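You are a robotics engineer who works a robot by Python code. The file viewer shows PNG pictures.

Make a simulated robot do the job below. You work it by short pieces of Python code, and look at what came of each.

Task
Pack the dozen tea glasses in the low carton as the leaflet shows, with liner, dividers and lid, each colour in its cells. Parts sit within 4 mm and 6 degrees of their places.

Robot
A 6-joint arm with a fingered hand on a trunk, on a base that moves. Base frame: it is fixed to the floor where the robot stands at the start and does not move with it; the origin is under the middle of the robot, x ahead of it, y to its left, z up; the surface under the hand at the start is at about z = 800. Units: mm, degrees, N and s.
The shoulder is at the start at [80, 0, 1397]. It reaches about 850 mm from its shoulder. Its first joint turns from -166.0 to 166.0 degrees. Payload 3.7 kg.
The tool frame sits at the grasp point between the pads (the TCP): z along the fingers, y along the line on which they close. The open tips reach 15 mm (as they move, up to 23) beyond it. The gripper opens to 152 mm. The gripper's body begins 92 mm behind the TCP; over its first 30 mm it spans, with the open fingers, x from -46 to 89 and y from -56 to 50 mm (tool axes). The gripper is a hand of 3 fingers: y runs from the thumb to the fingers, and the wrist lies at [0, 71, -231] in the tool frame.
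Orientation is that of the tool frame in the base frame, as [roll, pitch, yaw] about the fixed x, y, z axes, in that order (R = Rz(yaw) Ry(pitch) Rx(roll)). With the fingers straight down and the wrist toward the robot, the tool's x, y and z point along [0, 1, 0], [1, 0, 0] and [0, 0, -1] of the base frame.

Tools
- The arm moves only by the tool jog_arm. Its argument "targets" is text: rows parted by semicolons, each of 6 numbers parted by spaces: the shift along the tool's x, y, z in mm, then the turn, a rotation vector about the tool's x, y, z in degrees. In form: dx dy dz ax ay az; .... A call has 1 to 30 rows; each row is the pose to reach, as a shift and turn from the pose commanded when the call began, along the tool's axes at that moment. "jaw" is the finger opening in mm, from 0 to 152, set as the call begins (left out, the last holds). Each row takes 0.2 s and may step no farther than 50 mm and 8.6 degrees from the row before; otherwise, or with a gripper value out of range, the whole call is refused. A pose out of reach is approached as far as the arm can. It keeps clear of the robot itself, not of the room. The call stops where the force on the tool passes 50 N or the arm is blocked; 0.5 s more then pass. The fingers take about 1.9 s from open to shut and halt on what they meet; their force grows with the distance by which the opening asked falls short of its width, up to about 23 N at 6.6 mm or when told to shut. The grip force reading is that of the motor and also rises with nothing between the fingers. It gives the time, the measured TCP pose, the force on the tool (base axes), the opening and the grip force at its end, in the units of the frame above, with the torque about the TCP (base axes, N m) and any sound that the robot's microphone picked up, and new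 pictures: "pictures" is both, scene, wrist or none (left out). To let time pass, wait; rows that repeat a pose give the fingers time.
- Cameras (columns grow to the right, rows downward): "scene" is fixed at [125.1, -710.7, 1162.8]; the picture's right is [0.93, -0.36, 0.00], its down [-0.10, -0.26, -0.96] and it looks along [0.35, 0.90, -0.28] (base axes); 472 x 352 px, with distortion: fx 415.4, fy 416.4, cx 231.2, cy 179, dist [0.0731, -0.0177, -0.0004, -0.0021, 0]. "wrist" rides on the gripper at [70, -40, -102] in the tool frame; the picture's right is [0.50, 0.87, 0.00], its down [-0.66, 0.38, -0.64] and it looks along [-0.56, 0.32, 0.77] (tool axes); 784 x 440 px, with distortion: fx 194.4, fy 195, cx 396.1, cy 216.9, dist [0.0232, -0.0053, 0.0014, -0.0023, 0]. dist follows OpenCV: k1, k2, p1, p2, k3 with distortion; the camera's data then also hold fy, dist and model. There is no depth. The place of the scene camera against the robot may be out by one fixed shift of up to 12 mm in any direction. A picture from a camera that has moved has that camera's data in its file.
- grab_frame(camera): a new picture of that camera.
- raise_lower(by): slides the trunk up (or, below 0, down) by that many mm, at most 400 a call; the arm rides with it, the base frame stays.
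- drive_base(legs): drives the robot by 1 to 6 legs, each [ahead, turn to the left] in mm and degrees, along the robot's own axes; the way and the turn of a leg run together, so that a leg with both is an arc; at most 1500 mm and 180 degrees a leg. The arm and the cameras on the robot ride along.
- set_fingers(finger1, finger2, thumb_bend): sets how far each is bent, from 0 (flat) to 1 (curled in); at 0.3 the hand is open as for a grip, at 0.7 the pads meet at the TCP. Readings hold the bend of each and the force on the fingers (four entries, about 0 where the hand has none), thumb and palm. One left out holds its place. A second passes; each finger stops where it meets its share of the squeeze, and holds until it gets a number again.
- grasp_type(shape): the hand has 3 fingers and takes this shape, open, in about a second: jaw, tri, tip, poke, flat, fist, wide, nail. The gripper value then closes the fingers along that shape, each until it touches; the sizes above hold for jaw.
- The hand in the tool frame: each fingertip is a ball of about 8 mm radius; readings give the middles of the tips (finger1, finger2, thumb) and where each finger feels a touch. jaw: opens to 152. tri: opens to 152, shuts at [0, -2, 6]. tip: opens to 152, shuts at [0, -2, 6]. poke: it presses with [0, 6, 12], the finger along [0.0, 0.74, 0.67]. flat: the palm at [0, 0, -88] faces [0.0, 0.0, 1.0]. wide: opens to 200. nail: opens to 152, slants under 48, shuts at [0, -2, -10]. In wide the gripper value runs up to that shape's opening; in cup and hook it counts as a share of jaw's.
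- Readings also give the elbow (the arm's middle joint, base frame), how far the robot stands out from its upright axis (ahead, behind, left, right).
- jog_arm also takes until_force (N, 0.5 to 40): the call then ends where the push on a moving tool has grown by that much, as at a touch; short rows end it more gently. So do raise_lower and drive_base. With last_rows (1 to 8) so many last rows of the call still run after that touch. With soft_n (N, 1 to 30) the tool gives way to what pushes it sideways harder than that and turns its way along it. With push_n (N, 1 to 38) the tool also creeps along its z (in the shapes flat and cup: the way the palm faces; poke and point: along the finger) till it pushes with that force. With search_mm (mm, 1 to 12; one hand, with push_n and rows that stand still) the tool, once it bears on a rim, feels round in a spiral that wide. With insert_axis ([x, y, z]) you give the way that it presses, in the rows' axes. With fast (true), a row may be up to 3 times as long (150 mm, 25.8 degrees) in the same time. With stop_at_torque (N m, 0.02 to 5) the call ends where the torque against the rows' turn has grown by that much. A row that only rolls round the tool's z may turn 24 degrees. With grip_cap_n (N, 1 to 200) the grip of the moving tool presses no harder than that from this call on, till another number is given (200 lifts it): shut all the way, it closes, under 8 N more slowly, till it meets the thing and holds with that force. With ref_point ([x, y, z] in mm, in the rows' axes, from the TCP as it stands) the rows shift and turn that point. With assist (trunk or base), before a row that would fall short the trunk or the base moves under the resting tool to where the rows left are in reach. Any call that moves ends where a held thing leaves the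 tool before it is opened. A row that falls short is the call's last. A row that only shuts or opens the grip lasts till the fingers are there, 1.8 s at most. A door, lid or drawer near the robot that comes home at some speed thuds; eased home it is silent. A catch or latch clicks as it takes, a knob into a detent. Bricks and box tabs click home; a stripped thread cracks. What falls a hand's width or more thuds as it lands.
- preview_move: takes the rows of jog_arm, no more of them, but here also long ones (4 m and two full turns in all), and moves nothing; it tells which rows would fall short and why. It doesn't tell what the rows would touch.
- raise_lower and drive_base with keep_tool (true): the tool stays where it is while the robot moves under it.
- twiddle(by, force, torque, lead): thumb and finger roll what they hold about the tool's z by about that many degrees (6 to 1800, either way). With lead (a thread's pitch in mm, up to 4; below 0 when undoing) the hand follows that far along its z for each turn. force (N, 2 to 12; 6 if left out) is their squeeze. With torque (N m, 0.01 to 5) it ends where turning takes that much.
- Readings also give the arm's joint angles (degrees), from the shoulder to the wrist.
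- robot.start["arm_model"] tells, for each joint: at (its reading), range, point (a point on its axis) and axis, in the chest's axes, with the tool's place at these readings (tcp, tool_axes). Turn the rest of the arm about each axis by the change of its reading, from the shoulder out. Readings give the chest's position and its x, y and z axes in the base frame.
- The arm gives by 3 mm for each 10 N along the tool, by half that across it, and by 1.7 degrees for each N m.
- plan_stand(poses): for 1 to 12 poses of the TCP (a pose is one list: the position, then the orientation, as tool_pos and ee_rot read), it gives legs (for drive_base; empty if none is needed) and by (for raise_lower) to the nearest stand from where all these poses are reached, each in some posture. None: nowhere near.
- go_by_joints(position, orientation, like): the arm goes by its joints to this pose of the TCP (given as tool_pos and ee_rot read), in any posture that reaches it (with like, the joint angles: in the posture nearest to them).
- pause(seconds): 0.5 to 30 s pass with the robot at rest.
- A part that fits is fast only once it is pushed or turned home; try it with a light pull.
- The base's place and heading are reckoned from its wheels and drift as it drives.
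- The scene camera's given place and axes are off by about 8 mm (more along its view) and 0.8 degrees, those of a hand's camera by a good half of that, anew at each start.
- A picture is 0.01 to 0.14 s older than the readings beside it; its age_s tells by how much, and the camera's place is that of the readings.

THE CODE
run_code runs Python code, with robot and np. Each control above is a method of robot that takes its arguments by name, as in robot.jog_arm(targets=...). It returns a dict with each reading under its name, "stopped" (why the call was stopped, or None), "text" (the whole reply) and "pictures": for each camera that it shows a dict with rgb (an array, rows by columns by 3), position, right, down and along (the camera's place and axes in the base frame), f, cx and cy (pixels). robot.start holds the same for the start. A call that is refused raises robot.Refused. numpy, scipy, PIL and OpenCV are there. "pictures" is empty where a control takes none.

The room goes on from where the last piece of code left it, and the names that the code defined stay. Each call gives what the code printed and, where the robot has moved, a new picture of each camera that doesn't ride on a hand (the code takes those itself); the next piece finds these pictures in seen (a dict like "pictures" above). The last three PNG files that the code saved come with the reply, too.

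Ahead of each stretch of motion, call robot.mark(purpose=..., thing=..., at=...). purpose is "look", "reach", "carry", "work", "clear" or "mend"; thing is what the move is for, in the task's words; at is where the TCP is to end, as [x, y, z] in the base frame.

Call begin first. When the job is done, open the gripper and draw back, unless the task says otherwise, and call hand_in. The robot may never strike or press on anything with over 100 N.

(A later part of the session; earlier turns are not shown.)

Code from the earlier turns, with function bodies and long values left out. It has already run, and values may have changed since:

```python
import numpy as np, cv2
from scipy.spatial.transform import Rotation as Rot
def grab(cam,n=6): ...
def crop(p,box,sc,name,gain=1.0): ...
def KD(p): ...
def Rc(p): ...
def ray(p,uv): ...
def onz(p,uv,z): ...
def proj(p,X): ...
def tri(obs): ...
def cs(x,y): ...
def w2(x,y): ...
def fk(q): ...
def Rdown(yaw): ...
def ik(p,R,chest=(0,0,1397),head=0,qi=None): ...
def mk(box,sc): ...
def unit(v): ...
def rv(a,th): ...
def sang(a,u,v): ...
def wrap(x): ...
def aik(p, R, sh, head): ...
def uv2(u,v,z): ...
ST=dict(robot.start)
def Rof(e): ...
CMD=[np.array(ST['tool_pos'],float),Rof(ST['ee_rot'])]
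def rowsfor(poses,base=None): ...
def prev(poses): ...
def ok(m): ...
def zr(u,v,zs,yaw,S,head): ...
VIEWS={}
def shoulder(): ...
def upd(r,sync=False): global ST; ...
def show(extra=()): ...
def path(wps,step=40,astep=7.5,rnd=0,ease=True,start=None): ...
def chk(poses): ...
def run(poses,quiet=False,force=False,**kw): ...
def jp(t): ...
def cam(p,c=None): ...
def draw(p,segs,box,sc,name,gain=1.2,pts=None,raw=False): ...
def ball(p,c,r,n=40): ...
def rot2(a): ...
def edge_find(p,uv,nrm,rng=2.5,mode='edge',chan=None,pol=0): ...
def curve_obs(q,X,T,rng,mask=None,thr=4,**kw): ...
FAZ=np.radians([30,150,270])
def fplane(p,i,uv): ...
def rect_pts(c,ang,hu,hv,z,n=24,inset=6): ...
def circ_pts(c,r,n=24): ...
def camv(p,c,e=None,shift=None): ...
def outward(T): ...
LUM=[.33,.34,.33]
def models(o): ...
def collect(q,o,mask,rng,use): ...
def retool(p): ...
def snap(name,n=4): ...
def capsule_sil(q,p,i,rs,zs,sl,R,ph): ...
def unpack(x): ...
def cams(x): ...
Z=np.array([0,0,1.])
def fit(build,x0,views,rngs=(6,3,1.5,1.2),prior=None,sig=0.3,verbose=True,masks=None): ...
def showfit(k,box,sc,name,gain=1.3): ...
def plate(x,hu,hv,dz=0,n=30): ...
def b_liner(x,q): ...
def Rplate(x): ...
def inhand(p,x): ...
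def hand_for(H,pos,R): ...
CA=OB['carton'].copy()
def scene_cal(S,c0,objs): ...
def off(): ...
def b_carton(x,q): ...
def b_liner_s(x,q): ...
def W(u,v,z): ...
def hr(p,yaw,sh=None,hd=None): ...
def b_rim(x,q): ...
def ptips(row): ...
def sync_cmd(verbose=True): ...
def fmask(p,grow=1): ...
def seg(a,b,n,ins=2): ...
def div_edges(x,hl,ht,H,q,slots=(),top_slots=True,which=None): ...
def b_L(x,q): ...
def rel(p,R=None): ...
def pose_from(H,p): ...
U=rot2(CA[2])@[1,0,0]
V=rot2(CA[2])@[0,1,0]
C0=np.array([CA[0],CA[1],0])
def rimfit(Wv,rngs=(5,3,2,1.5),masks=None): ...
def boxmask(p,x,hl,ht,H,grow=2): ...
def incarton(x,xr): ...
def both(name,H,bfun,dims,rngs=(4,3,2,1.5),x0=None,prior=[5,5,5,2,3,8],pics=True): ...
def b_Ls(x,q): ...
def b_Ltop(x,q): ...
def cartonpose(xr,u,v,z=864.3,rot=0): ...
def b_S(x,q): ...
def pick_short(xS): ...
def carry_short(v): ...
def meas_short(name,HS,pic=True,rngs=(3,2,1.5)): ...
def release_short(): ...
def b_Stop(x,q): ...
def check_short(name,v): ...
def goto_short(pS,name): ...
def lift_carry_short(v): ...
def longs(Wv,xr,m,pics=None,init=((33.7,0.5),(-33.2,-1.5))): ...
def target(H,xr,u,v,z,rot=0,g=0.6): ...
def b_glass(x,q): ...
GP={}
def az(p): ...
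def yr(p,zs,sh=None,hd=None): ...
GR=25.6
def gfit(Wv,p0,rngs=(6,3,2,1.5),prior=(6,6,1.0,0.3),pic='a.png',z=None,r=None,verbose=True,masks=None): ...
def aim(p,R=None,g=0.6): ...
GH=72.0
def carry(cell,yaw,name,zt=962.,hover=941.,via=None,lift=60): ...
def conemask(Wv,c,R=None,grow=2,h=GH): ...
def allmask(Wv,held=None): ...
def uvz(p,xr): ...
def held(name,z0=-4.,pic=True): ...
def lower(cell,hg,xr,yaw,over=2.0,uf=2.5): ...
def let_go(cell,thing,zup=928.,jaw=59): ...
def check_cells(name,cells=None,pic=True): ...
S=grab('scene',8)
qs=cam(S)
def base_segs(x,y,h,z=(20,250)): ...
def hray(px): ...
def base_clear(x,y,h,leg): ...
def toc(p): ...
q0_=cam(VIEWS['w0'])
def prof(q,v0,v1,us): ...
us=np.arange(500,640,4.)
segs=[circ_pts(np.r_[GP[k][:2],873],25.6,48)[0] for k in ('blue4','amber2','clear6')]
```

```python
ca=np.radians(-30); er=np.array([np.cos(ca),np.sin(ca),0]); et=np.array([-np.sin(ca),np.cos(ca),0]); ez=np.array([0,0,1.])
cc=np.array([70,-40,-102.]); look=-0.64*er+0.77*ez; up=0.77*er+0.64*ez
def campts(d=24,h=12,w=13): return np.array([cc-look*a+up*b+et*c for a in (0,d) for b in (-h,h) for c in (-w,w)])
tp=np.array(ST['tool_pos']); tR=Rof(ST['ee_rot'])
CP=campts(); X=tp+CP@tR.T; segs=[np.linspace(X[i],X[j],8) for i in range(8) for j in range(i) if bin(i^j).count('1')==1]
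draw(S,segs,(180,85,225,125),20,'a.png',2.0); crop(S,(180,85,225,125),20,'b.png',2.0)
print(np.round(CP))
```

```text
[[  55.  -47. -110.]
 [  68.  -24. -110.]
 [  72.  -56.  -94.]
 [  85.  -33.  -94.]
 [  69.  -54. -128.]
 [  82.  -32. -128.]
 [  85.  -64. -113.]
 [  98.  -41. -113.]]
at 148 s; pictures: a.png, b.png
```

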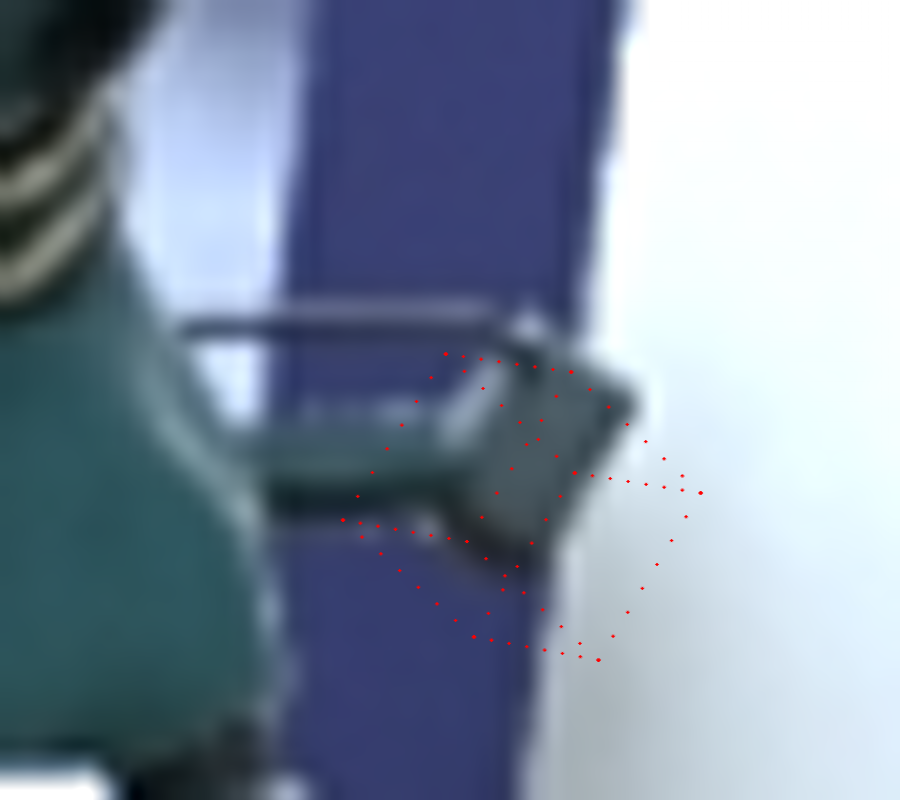

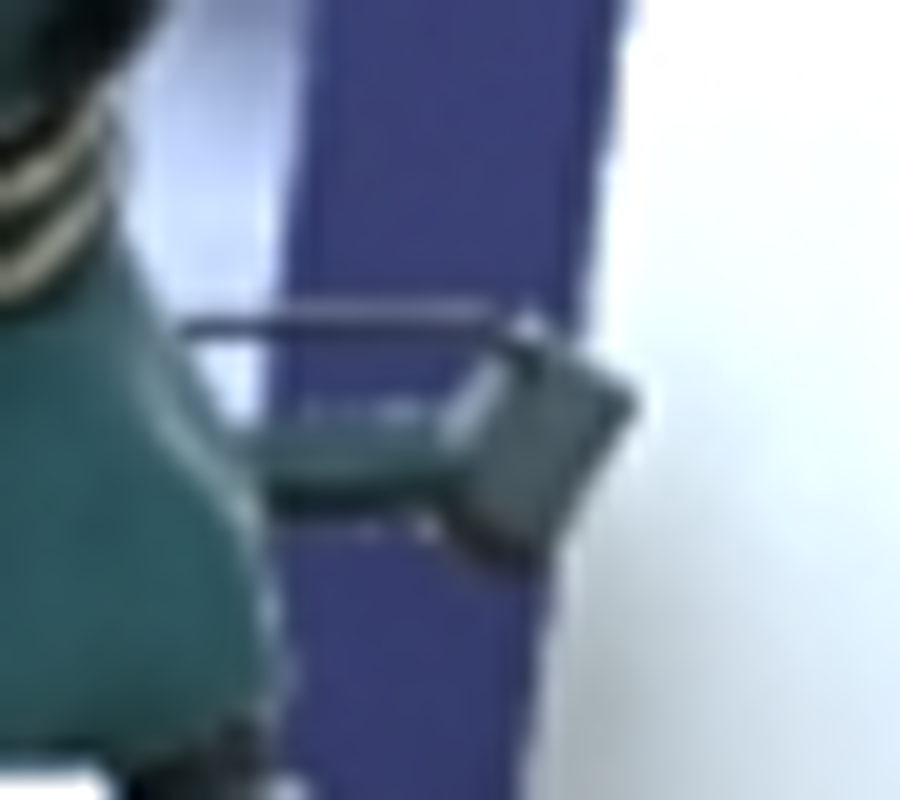

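```python
print(CA,C0,U,V)
GC={k:toc(p) for k,p in GP.items()}
def Rtilt(yaw,th):
    # lean the hand so that the wrist goes toward finger2's side (away from the camera)
    return Rdown(yaw)@Rot.from_rotvec(np.radians(th)*np.cross(ez,er)).as_matrix()
CP=np.vstack([campts(25,8.5,8.5)])
def umax(p,R,jaw=78):
    r=(jaw+16)/2; K=np.array([[ (r+14)*np.cos(a),(r+14)*np.sin(a),-9] for a in FAZ]+[[(r+17)*np.cos(a),(r+17)*np.sin(a),-44] for a in FAZ])
    return round(((p+CP@R.T-C0)@U).max(),1), round(((p+K@R.T-C0)@U).max()+11,1), 'vmin',round(((p+CP@R.T-C0)@V).min(),1), round(((p+K@R.T-C0)@V).min()-11,1)
shF=np.array([123.25+125*0.9031,46.05+125*0.4294,1457.9])
def hrR(p,R,sh,hd=25.4):
    hs=[h for h in range(1100,1481,5) if (lambda qm: qm[0] is not None and ok(qm[1]) and qm[0][6]>0)(aik(p,R,[sh[0],sh[1],h],hd))]
    return (hs[0],hs[-1]) if hs else None
for k in ('amber2','clear6'):
    p=np.r_[GP[k][:2],871]
    for y in (-56,-52,-48,-44,-40):
        print(k,y,[(th,hrR(p,Rtilt(y,th),shF),umax(p,Rtilt(y,th))[:2]) for th in (0,7,11)])
print(Rtilt(-43,7)[:,2])
```

```text
[324.6  271.    12.25  99.   133.2  864.  ] [324.6 271.    0. ] [0.98 0.21 0.  ] [-0.21  0.98  0.  ]
amber2 -56 [(0, None, (np.float64(528.3), np.float64(512.7))), (7, None, (np.float64(516.7), np.float64(508.9))), (11, None, (np.float64(509.5), np.float64(508.2)))]
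amber2 -52 [(0, None, (np.float64(532.1), np.float64(510.9))), (7, None, (np.float64(519.8), np.float64(507.1))), (11, None, (np.float64(512.3), np.float64(506.3)))]
amber2 -48 [(0, None, (np.float64(535.5), np.float64(508.8))), (7, None, (np.float64(522.6), np.float64(505.1))), (11, None, (np.float64(514.8), np.float64(504.3)))]
amber2 -44 [(0, (1280, 1330), (np.float64(538.4), np.float64(506.5))), (7, None, (np.float64(525.1), np.float64(502.8))), (11, None, (np.float64(516.9), np.float64(502.0)))]
amber2 -40 [(0, (1100, 1330), (np.float64(540.9), np.float64(503.9))), (7, (1100, 1365), (np.float64(527.1), np.float64(500.3))), (11, (1100, 1380), (np.float64(518.6), np.float64(499.4)))]
clear6 -56 [(0, (1325, 1385), (np.float64(546.5), np.float64(530.9))), (7, None, (np.float64(534.8), np.float64(527.0))), (11, None, (np.float64(527.6), np.float64(526.3)))]
clear6 -52 [(0, (1140, 1380), (np.float64(550.3), np.float64(529.1))), (7, (1100, 1410), (np.float64(538.0), np.float64(525.3))), (11, (1100, 1420), (np.float64(530.5), np.float64(524.5)))]
clear6 -48 [(0, (1100, 1380), (np.float64(553.7), np.float64(527.0))), (7, (1100, 1410), (np.float64(540.8), np.float64(523.2))), (11, (1100, 1420), (np.float64(532.9), np.float64(522.4)))]
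clear6 -44 [(0, (1100, 1375), (np.float64(556.6), np.float64(524.6))), (7, (1100, 1410), (np.float64(543.2), np.float64(521.0))), (11, (1100, 1420), (np.float64(535.0), np.float64(520.1)))]
clear6 -40 [(0, (1100, 1370), (np.float64(559.0), np.float64(522.0))), (7, (1100, 1405), (np.float64(545.2), np.float64(518.4))), (11, (1100, 1420), (np.float64(536.8), np.float64(517.6)))]
[ 0.12 -0.03 -0.99]
at 148 s; pictures: none, as the robot has not moved
```

```python
robot.mark(purpose='reach',thing='amber glass',at=[float(GP['amber2'][0]),float(GP['amber2'][1]),871.0])
r=robot.drive_base(legs=[[125,0]]); upd(r,sync=True); show(); print(ST['robot x, y, heading'])
G7=snap('G7',6); crop(G7,(0,0,784,440),1.8,'b.png',1.3)
xr=rimfit(G7,rngs=(10,7,5,3,2,1.5),masks=[allmask(G7)]); showfit(0,(150,100,650,400),3,'a.png')
```

```text
t 149.4 pos [441.0, 289.0, 928.4] rot [-179.9, -0.3, -12.0] F [-1.0, 0.4, 0.0] T [0.01, -0.06, -0.03] w 58.9 gf 0.1 stop None
   bend [0.55, 0.55, 0.54] ff [0.0, 0.1, 0.1, 0.0, 0.1, 0.1] tips [[32.2, 19.2, 6.7], [-32.1, 19.3, 6.0], [0.3, -38.1, 6.1]] chest [160.4, 62.4, 1457.9]
[163.2, 67.2, 25.8]
fit [325.08 271.61  12.3  862.74] sd [0.09 0.1  0.05 0.08] n 125 rms 0.65
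at 149 s; pictures: scene, b.png, a.png
```

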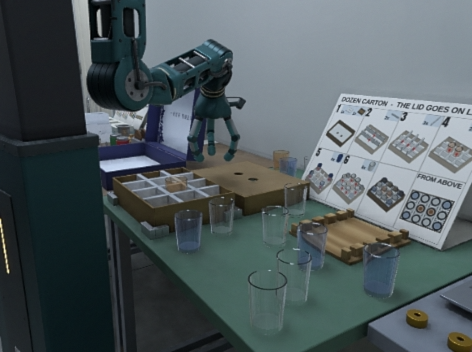

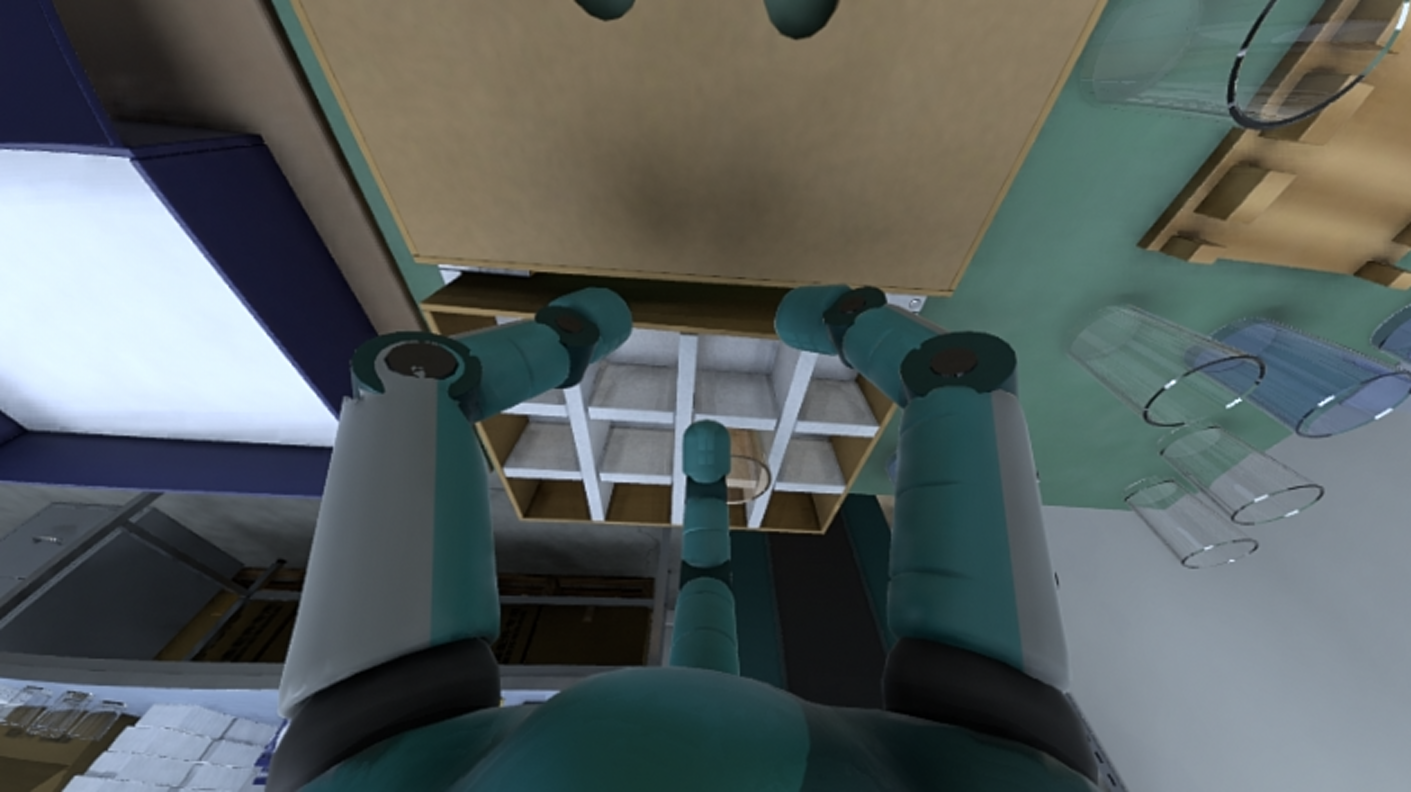

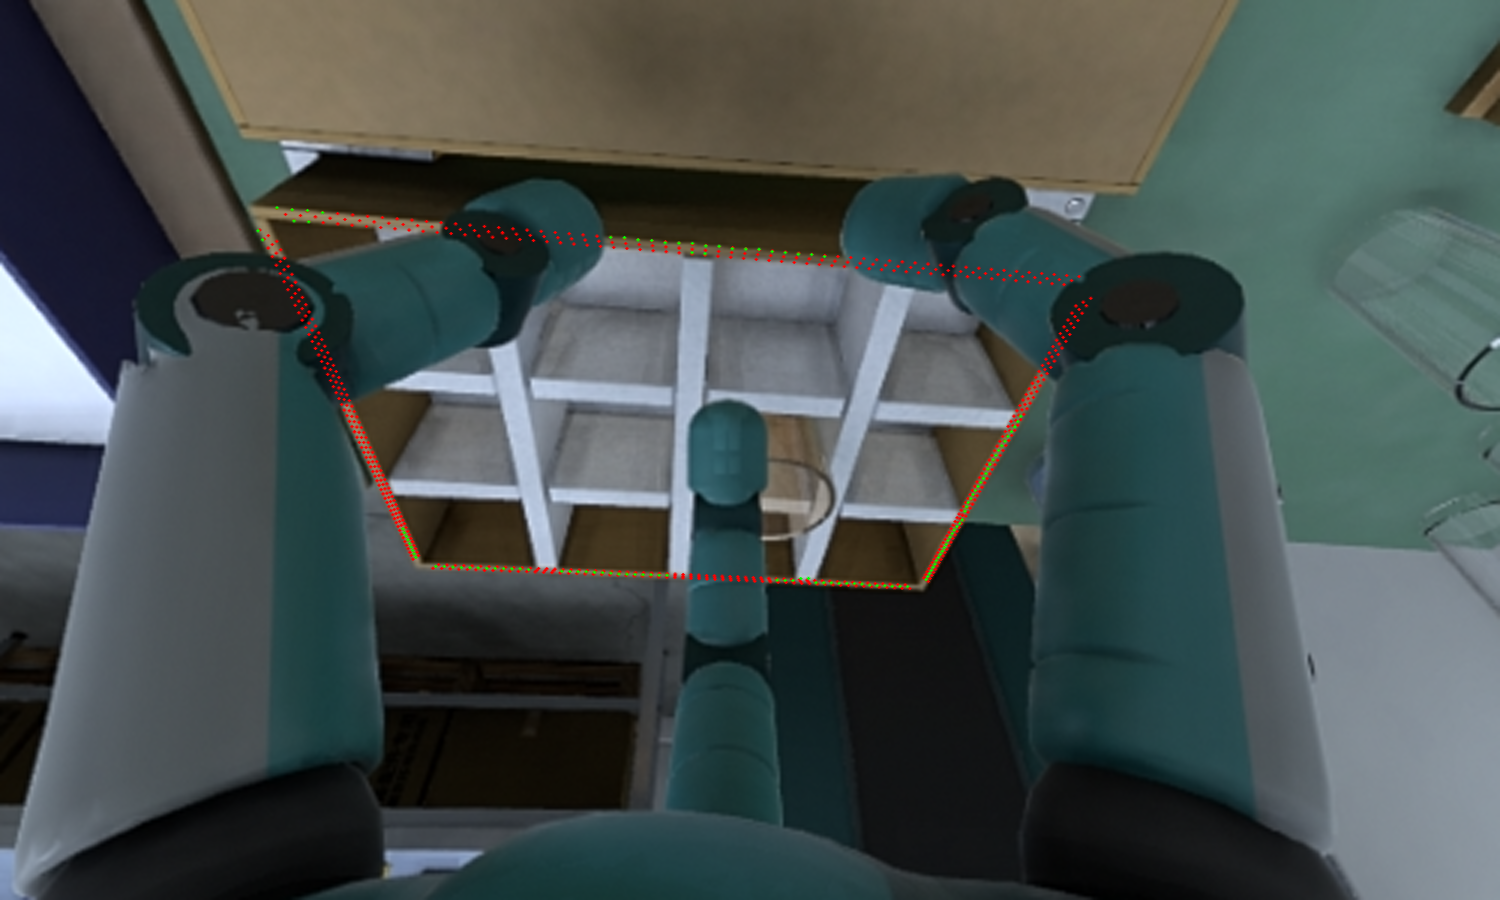

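```python
g=W(GC['amber2'][0]-8,GC['amber2'][1]-3,1011.); Rg=Rtilt(-40,8)
ps=path([(g,Rg)],step=42)
print(len(ps),chk(ps),umax(g,Rg))
run(ps,jaw=76)
G8=snap('G8',6); crop(G8,(0,0,784,440),1.8,'b.png',1.3)
```

```text
10 {'reach': 31.7, 'q6': 37.5, 'q7': 7.3, 'col': 105.7, 'q4': 30.6, 'rho': 245.3} (np.float64(517.0), np.float64(492.1), 'vmin', np.float64(73.5), np.float64(42.3))
t 151.8 pos [728.6, 476.2, 1009.7] rot [-176.4, -6.7, -40.2] F [0.2, -0.5, 0.8] T [0.01, -0.02, 0.01] w 75.7 gf 0.0 stop None
   bend [0.5, 0.51, 0.5] ff [0.0, 0.0, 0.1, 0.0, 0.0, 0.0] tips [[40.3, 22.9, 5.8], [-38.8, 23.7, 6.2], [0.2, -46.5, 6.2]] chest [165.0, 64.3, 1457.4]
   > joints allow a turn about the tool's z of: [0.0, -50.0]
at 152 s; pictures: scene, b.png
```

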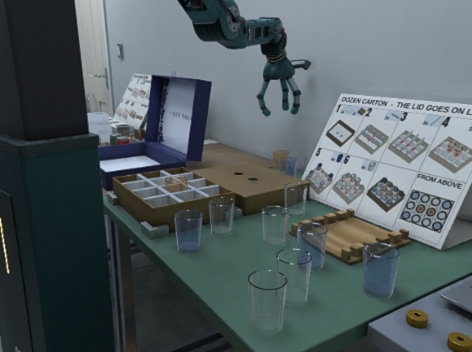

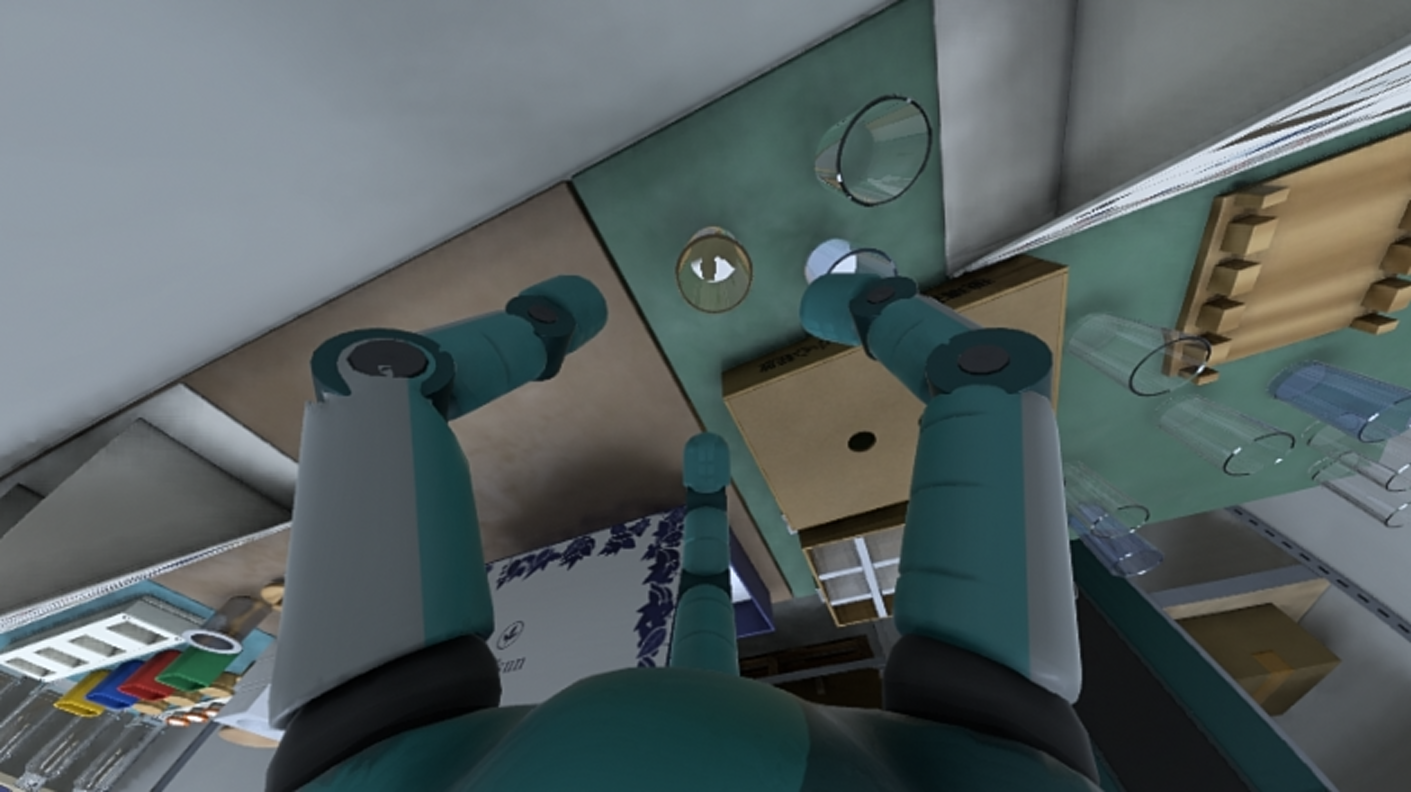

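```python
q8=cam(G8); print('cam',toc(q8['position']),q8['position'][2])
for k,px in (('amber2',(714,272)),('clear6',(884,150)),('blue4',(862,283))):
    p0=onz(q8,np.array(px)/1.8,873); x=gfit(G8,p0,rngs=(5,3,2,1.5),prior=(8,8,0.5,0.05),pic=None); print(k,toc(x)); GP[k]=x[:3]; GC[k]=toc(x)
for px in [(573,178),(893,3),(185,383),(400,265)]: print('back edge',toc(onz(q8,np.array(px)/1.8,801)))
for px in [(935,5),(940,150),(947,275)]: print('stand',toc(onz(q8,np.array(px)/1.8,802)))
draw(G8,[circ_pts(GP[k],25.6,48)[0] for k in ('amber2','clear6','blue4')],(280,0,580,220),4.5,'a.png',1.5)
crop(G8,(290,70,360,125),18,'b.png',1.6)
```

```text
cam [496.2  88.3] 1119.3651057663556
fit [729.71 470.9  872.76  25.58] sd [0.18 0.16 0.46 0.05] n 52 rms 0.27
amber2 [438.3 109.4]
fit [779.75 361.78 872.73  25.57] sd [0.12 0.22 0.44 0.04] n 52 rms 0.41
clear6 [464.1  -7.9]
fit [702.9  372.75 872.99  25.6 ] sd [0.27 0.46 0.5  0.05] n 17 rms 0.22
blue4 [391.3  19.2]
back edge [529.9 187.8]
back edge [532.  -52.8]
back edge [525.1 649.7]
back edge [530.9 360.6]
stand [520.9 -76.8]
stand [440.7 -75.4]
stand [342.1 -76. ]
at 152 s; pictures: a.png, b.png
```

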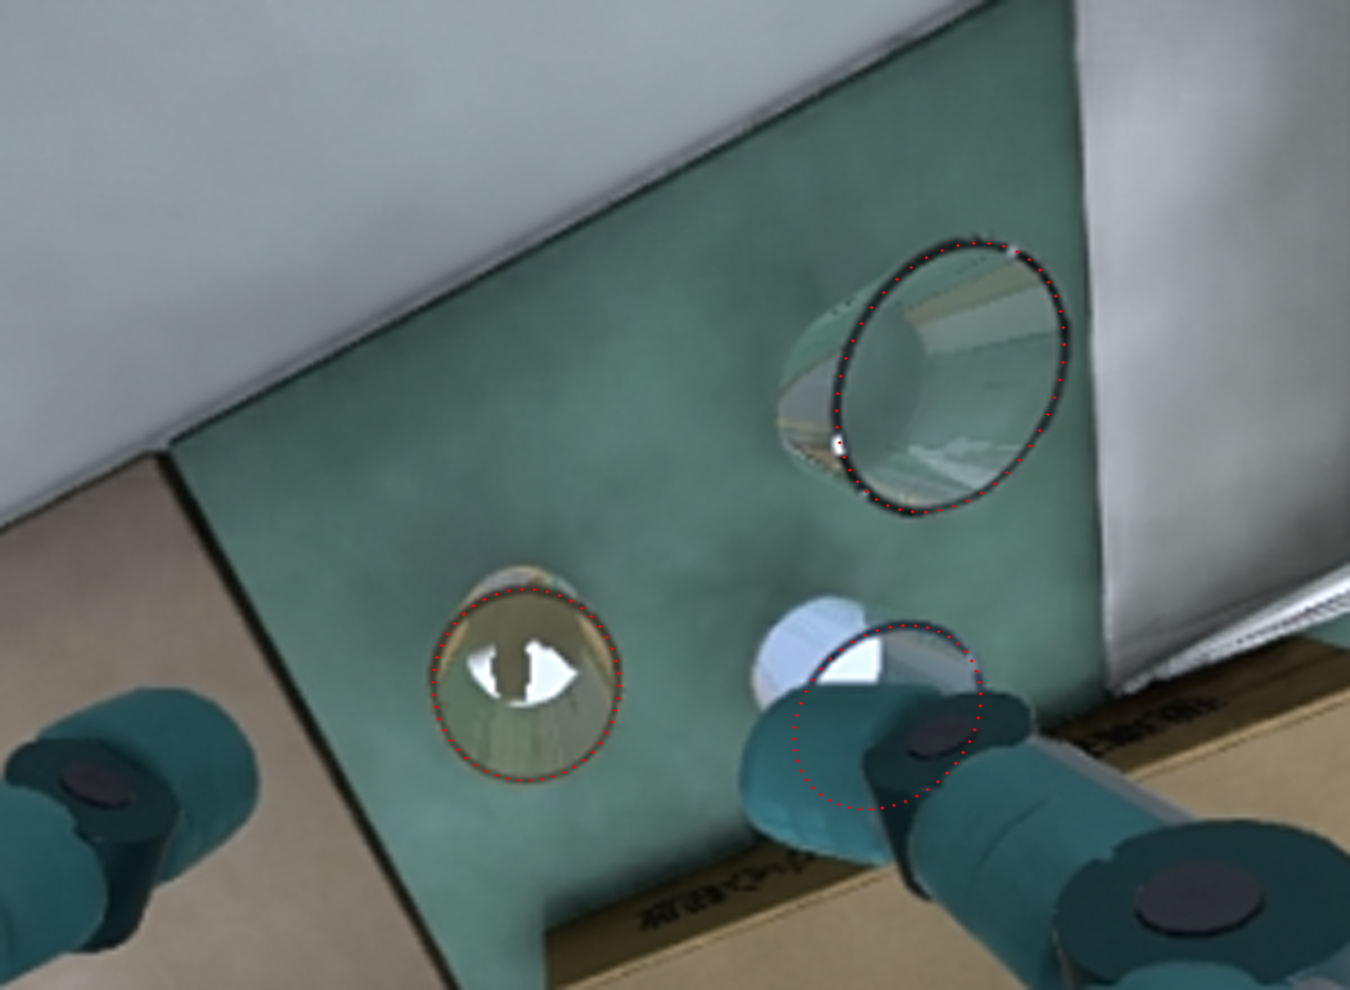

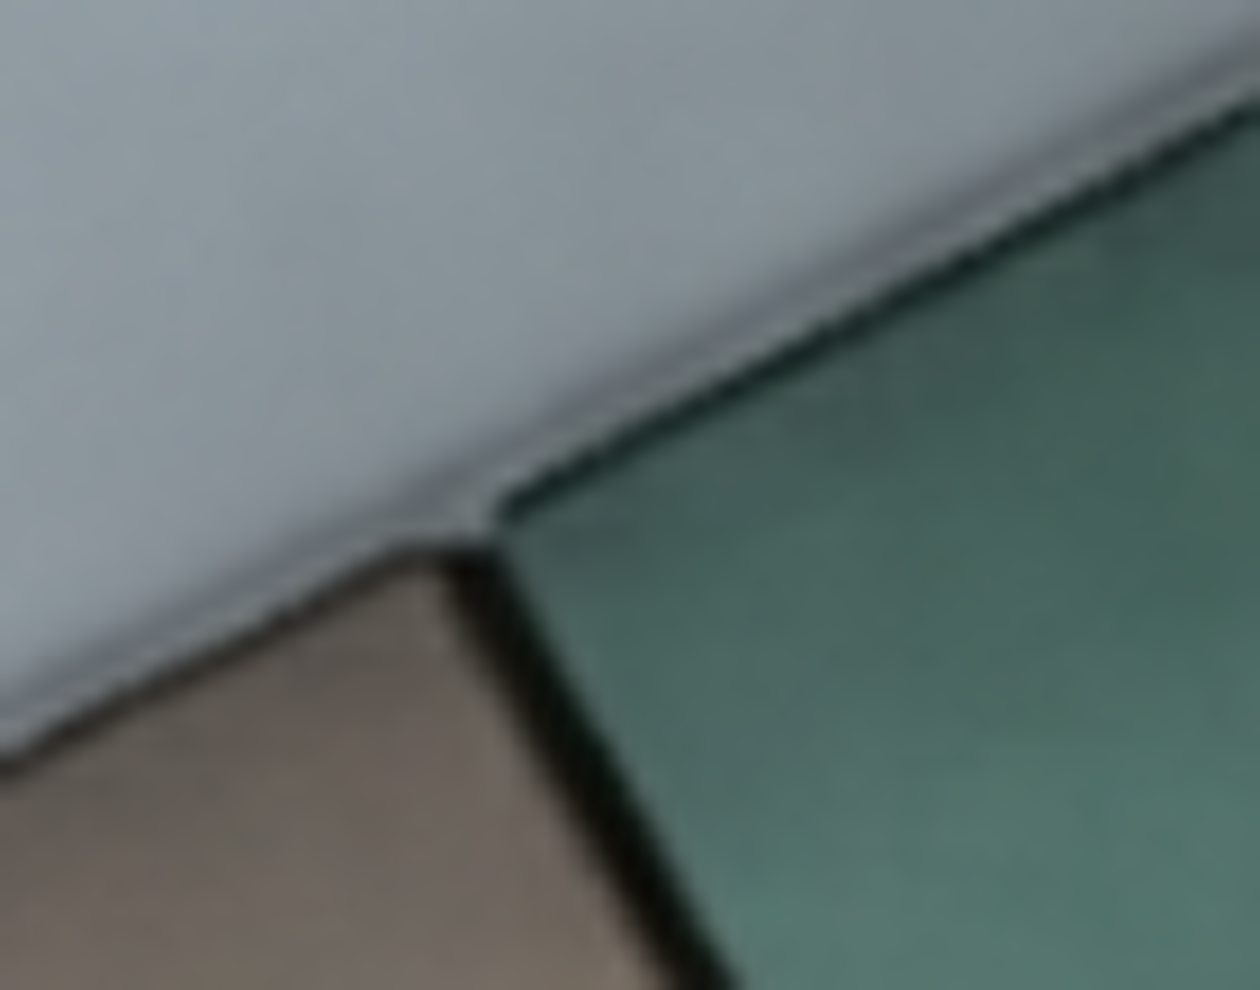

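```python
sh,hd=shoulder(); Rg=Rtilt(-41,5.5); pg=np.r_[GP['amber2'][:2],870.5]
print(hrR(pg,Rg,sh,hd),umax(pg,Rg,76),aik(pg,Rg,np.r_[sh[:2],1350],hd))
r=robot.raise_lower(by=-106); upd(r,sync=True); show()
G9=snap('G9',6); xg=gfit(G9,GP['amber2']); print(toc(xg))
```

```text
(1100, 1370) (np.float64(525.7), np.float64(496.5), 'vmin', np.float64(65.1), np.float64(37.6)) (array([-11.78,  46.99,   0.  ,  40.56,   6.27, -44.95, 163.79]), {'reach': np.float64(16.572759746989504), 'q6': np.float64(70.05291538616812), 'q7': np.float64(8.210046399587895), 'col': np.float64(387.675193978726), 'q4': np.float64(38.56308578705449), 'rho': np.float64(533.4666231729301)})
t 153.6 pos [728.5, 477.4, 902.7] rot [-176.3, -6.7, -40.3] F [0.6, -0.3, 0.3] T [-0.02, -0.01, -0.01] w 75.7 gf 0.1 stop None
   bend [0.5, 0.51, 0.5] ff [0.1, 0.0, 0.0, 0.0, 0.0, 0.1] tips [[40.3, 22.9, 5.8], [-38.8, 23.7, 6.2], [0.2, -46.5, 6.2]] chest [164.8, 64.1, 1350.4]
fit [729.75 471.75 872.39  25.41] sd [0.39 0.12 0.86 0.17] n 52 rms 0.65
[438.5 110.2]
at 154 s; pictures: scene, a.png
```

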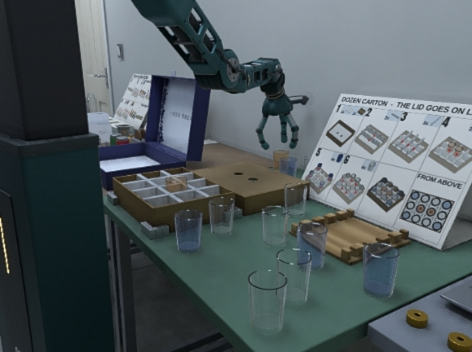

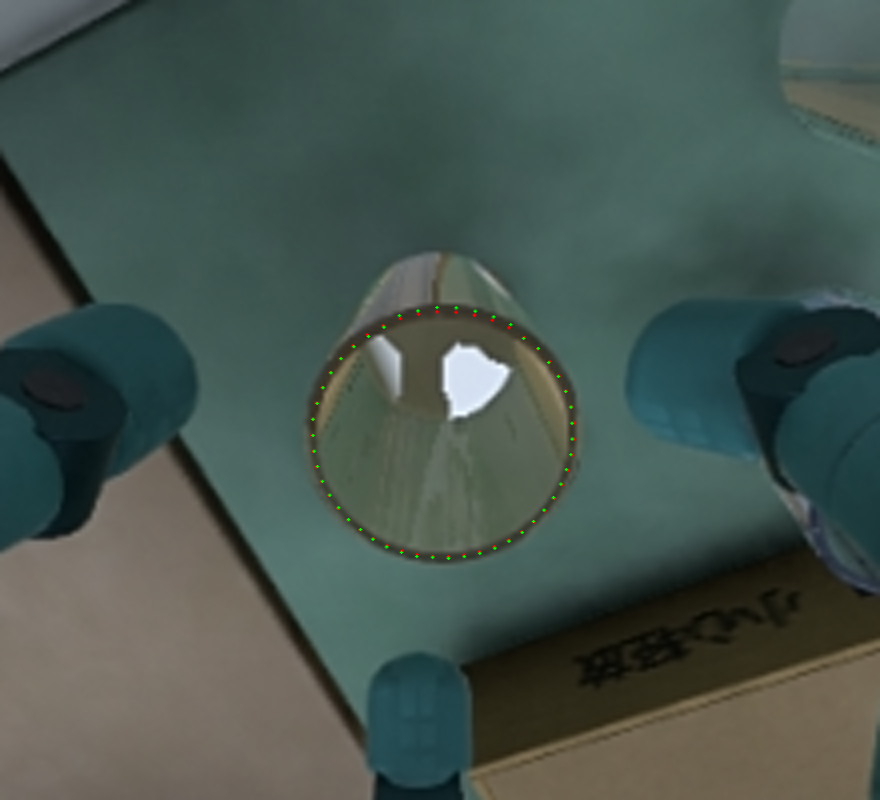

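```python
def descend(xg,Rg,depth=8.0,g=0.8):
    p=np.array([xg[0],xg[1],873.0-depth])-Rg@[0,0,6.]
    pc,Rc_=aim(p,Rg,g=g); p0=CMD[0].copy()
    mid=np.r_[p0[:2]+(pc[:2]-p0[:2])*0.9,p0[2]-0.35*(p0[2]-pc[2])]
    return run(path([(mid,Rc_),(pc,Rc_)],step=15,rnd=6))
def intool(name,xg):
    Wv=snap(name,6); x=gfit(Wv,xg,rngs=(4,3,2,1.5),prior=(5,5,4,0.05),pic=None,verbose=False); h=Wv['tR'].T@(x[:3]-Wv['tp']); print('rim',np.round(x[:3],1),'in tool',h); showfit(0,(270,120,520,340),4,'a.png'); return Wv,x,h
descend(xg,Rg,depth=7.5)
G10,x,h=intool('G10',xg)
```

```text
t 154.9 pos [728.8, 470.6, 871.7] rot [-177.0, -5.0, -41.0] F [-0.4, -0.6, 0.2] T [0.03, -0.03, 0.0] w 75.7 gf 0.1 stop None
   bend [0.5, 0.51, 0.5] ff [0.0, 0.1, 0.0, 0.0, 0.0, 0.0] tips [[40.3, 22.9, 5.8], [-38.8, 23.7, 6.2], [0.2, -46.5, 6.2]] chest [165.0, 64.1, 1350.4]
   > joints allow a turn about the tool's z of: [0.0, -30.0]
rim [728.1 471.1 871.8] in tool [-0.85  0.12 -0.15]
at 155 s; pictures: scene, a.png
```

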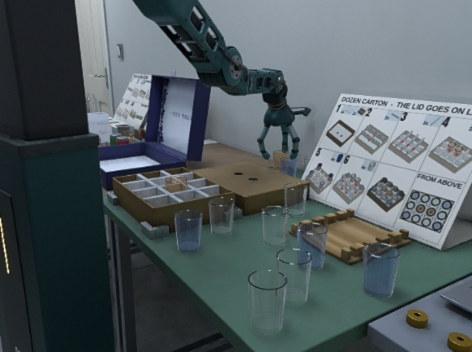

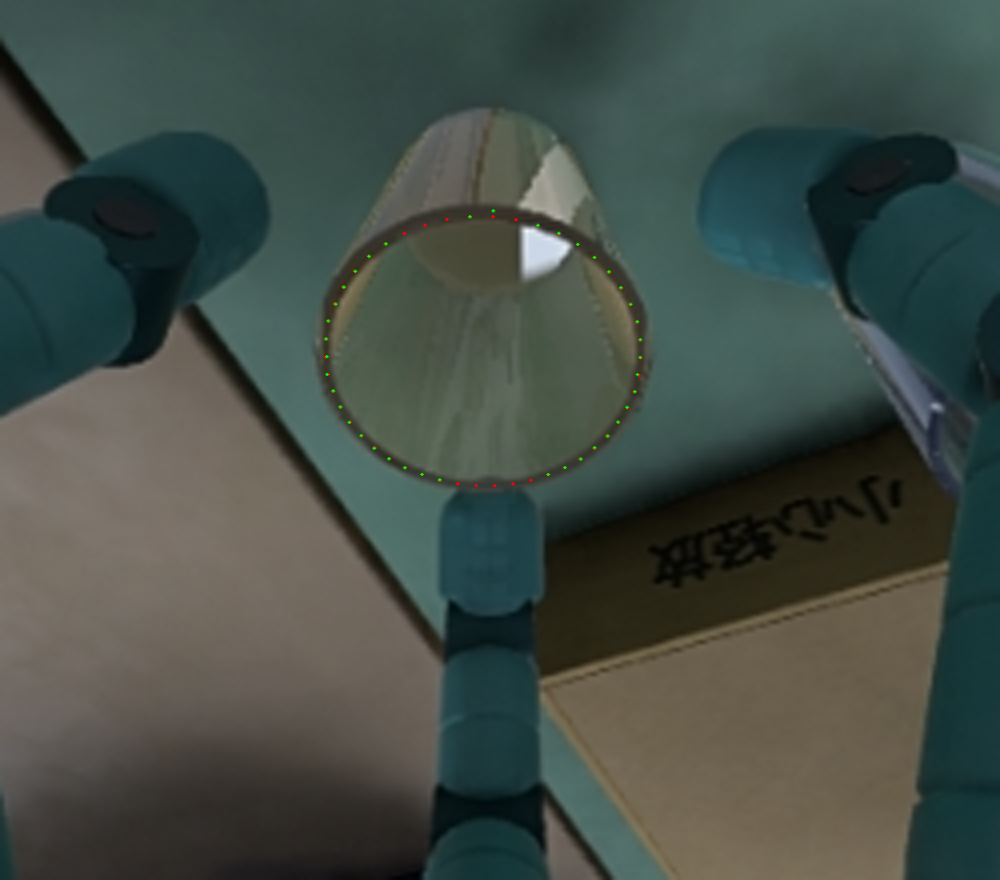

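```python
p=CMD[0]-2.2*Z
run([(p,CMD[1]),(p,CMD[1])],jaw=40,grip_cap_n=8)
G11,x,h=intool('G11',x)
def b_glass5(x,q):
    R=Rot.from_rotvec(np.radians([x[3],x[4],0])).as_matrix(); X,T=circ_pts(np.zeros(3),GR,48)
    return [(x[:3]+X@R.T,T@R.T,dict(mode='ridge',chan=LUM,pol=-1,thr=3),None)]
x5=fit(b_glass5,np.r_[x[:3],0,0],[G11],rngs=(2,1.5),prior=[3,3,3,5,5],sig=0.6)
```

```text
t 155.7 pos [728.6, 473.1, 870.8] rot [-177.0, -5.1, -41.0] F [-0.1, -0.7, -0.4] T [-0.01, 0.03, -0.05] w 48.9 gf 8.1 stop None
   bend [0.57, 0.57, 0.57] ff [2.3, 2.1, 0.0, 0.1, 1.6, 0.1] tips [[29.1, 17.6, 7.1], [-29.1, 16.9, 5.8], [0.2, -31.7, 6.1]] chest [164.9, 64.2, 1350.4]
   > touch: [[23.0, 14.3, 6.6], [-23.0, 14.3, 5.7], [0.0, -25.5, 4.8]]
   > joints allow a turn about the tool's z of: [0.0, -30.0]
rim [727.6 472.1 871.9] in tool [-0.05  1.34 -1.22]
fit [727.4  472.23 871.58  -0.12   0.87] sd [0.29 0.15 0.48 0.85 0.91] n 36 rms 0.49
at 156 s; pictures: scene, a.png
```

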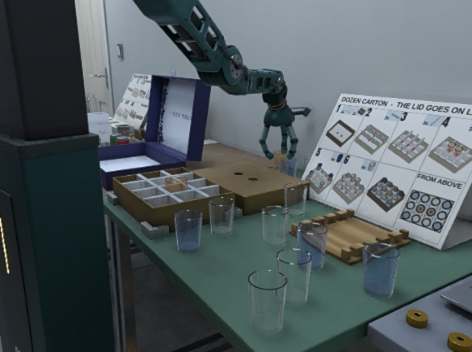

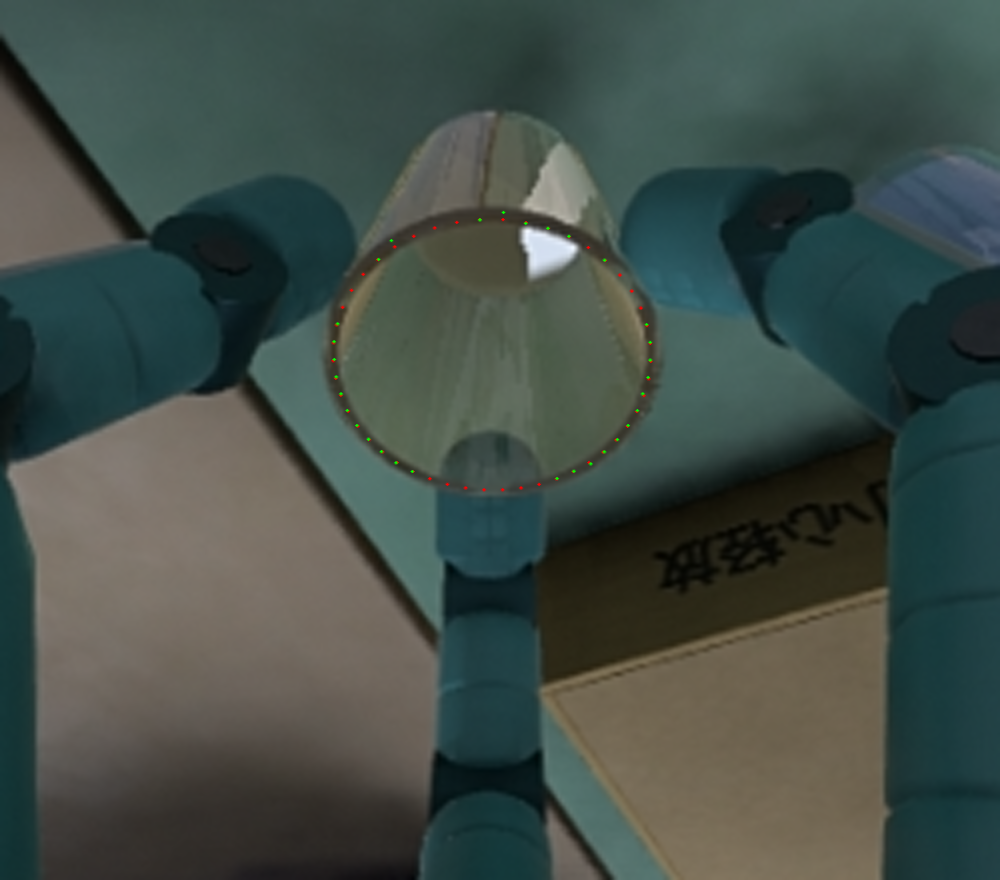

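```python
r=robot.grab_frame(camera='wrist'); print(r['text'])
```

```text
taken
at 156 s; pictures: none, as the robot has not moved
```

```python
robot.mark(purpose='carry',thing='amber glass',at=list(map(float,W(0,34.1,884))))
r=robot.raise_lower(by=108); upd(r,sync=True); show()
def held5(name,h0,n0,pic=True):
    Wv=snap(name,6); R=Wv['tR']; c=Wv['tp']+R@h0; n=R@n0
    rv0=np.cross([0,0,1],n); x0=np.r_[c,np.degrees(rv0[:2])]
    x5=fit(b_glass5,x0,[Wv],rngs=(3,2,1.5),prior=[2,2,2,4,4],sig=0.6,verbose=False)
    nw=Rot.from_rotvec(np.radians([x5[3],x5[4],0])).as_matrix()[:,2]
    if pic: showfit(0,(270,120,520,340),4,'a.png')
    print('rim',np.round(x5,1),'in tool',R.T@(x5[:3]-Wv['tp']),'axis in tool (deg)',np.degrees((R.T@nw)[:2]))
    return Wv,R.T@(x5[:3]-Wv['tp']),R.T@nw
n0=G11['tR'].T@Z; print('axis at grasp',np.degrees(n0[:2]))
G12,h2,n2=held5('G12',h,n0)
```

```text
t 157.5 pos [727.9, 471.3, 975.8] rot [-176.9, -4.9, -41.0] F [-0.6, -1.3, -1.1] T [0.01, -0.02, 0.0] w 50.0 gf 8.3 stop None
   bend [0.58, 0.57, 0.57] ff [6.4, 5.9, 0.1, 0.0, 4.9, 0.1] tips [[28.2, 16.2, 6.0], [-28.4, 16.2, 4.5], [0.2, -31.7, 4.9]] chest [165.6, 65.6, 1460.9]
   > touch: [[23.5, 13.1, 4.6], [-22.8, 14.0, 5.8], [0.2, -24.9, 5.2]]
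axis at grasp [ 5.09 -2.99]
rim [726.9 470.6 977.6  -0.    2. ] in tool [-0.12  1.1  -1.85] axis in tool (deg) [ 6.37 -4.41]
at 157 s; pictures: scene, a.png
```

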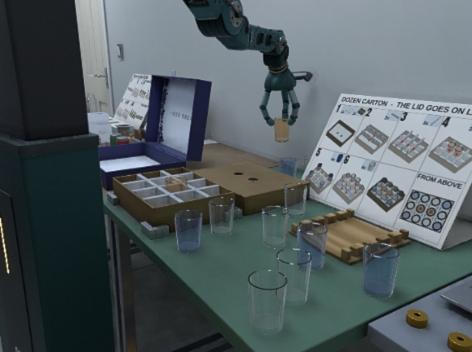

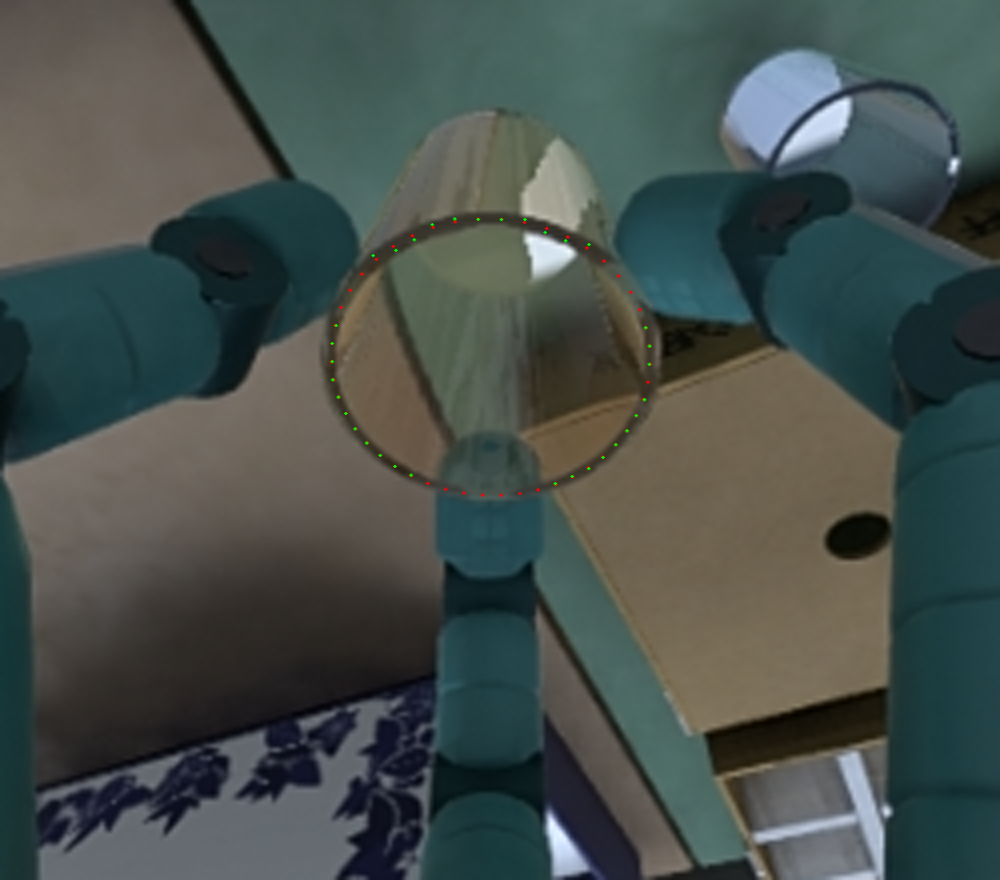

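```python
r=robot.drive_base(legs=[[-140,0]]); upd(r,sync=True); show(); print(ST['robot x, y, heading'])
def Rfor(n_tool,yaw):
    # tool orientation at this yaw that stands the glass (axis n_tool in the tool frame, pointing up) upright
    R0_=Rdown(yaw); a=R0_@n_tool; ax=np.cross(a,Z); s=np.linalg.norm(ax)
    return (Rot.from_rotvec(ax/s*np.arctan2(s,a@Z)).as_matrix() if s>1e-9 else np.eye(3))@R0_
hg=np.array([-0.05,1.2,-1.6]); Rp=Rfor(n0,4)
c=W(0,34.1,945.)-Rp@hg
ps=path([(np.r_[c[:2]+0.12*(CMD[0][:2]-c[:2]),972],Rfor(n0,0)),(np.r_[c[:2],962],Rp),(c,Rp)],step=40,rnd=[20,12])
print(len(ps),chk(ps),chk([(c-60*Z,Rp)]))
run(ps)
G13,h2,n2=held5('G13',hg,n0)
xr=rimfit(G13,rngs=(10,7,5,3,2,1.5),masks=[allmask(G13,G13['tp']+G13['tR']@hg)]); showfit(0,(100,0,700,330),2.4,'b.png')
print('rim',uvz(G13['tp']+G13['tR']@hg,xr),'base',uvz(G13['tp']+G13['tR']@(hg-GH*n0),xr))
```

```text
t 159.4 pos [601.6, 409.1, 978.6] rot [-177.2, -5.0, -41.1] F [0.2, 0.2, -1.6] T [-0.04, 0.01, 0.02] w 50.0 gf 8.0 stop None
   bend [0.58, 0.57, 0.57] ff [6.4, 6.3, 0.0, 0.0, 5.2, 0.0] tips [[28.2, 16.2, 6.0], [-28.4, 16.2, 4.5], [0.2, -31.7, 4.9]] chest [37.0, 4.1, 1461.4]
   > touch: [[22.7, 12.9, 5.8], [-23.4, 13.8, 6.1], [-0.6, -25.1, 4.8]]
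[36.6, 3.7, 25.5]
10 {'reach': 32.4, 'q6': 34.1, 'q7': 11.2, 'col': 127.2, 'q4': 31.6, 'rho': 266.7} {'reach': 165.3, 'q6': 49.2, 'q7': 50.0, 'col': 122.7, 'q4': 46.0, 'rho': 266.7}
t 161.9 pos [317.8, 305.8, 942.9] rot [-177.0, -5.1, 3.9] F [-0.2, 0.7, -1.7] T [0.01, -0.03, -0.01] w 50.1 gf 8.3 stop None
   bend [0.58, 0.58, 0.57] ff [6.2, 6.1, 0.0, 0.1, 5.2, 0.0] tips [[28.2, 16.2, 6.0], [-28.4, 16.2, 4.5], [0.2, -31.7, 4.9]] chest [37.6, 3.9, 1462.1]
   > touch: [[23.0, 13.2, 4.4], [-23.3, 13.6, 6.1], [0.6, -25.0, 5.1]]
   > joints allow a turn about the tool's z of: [30.0, -60.0]
rim [317.4 304.5 944.6   0.   -0.8] in tool [-0.32  1.19 -1.85] axis in tool (deg) [ 4.3  -3.03]
fit [324.62 270.54  12.21 864.13] sd [0.02 0.04 0.02 0.06] n 237 rms 0.57
rim [  0.42  34.66 944.3 ] base [  0.42  34.66 872.3 ]
at 162 s; pictures: scene, a.png, b.png
```

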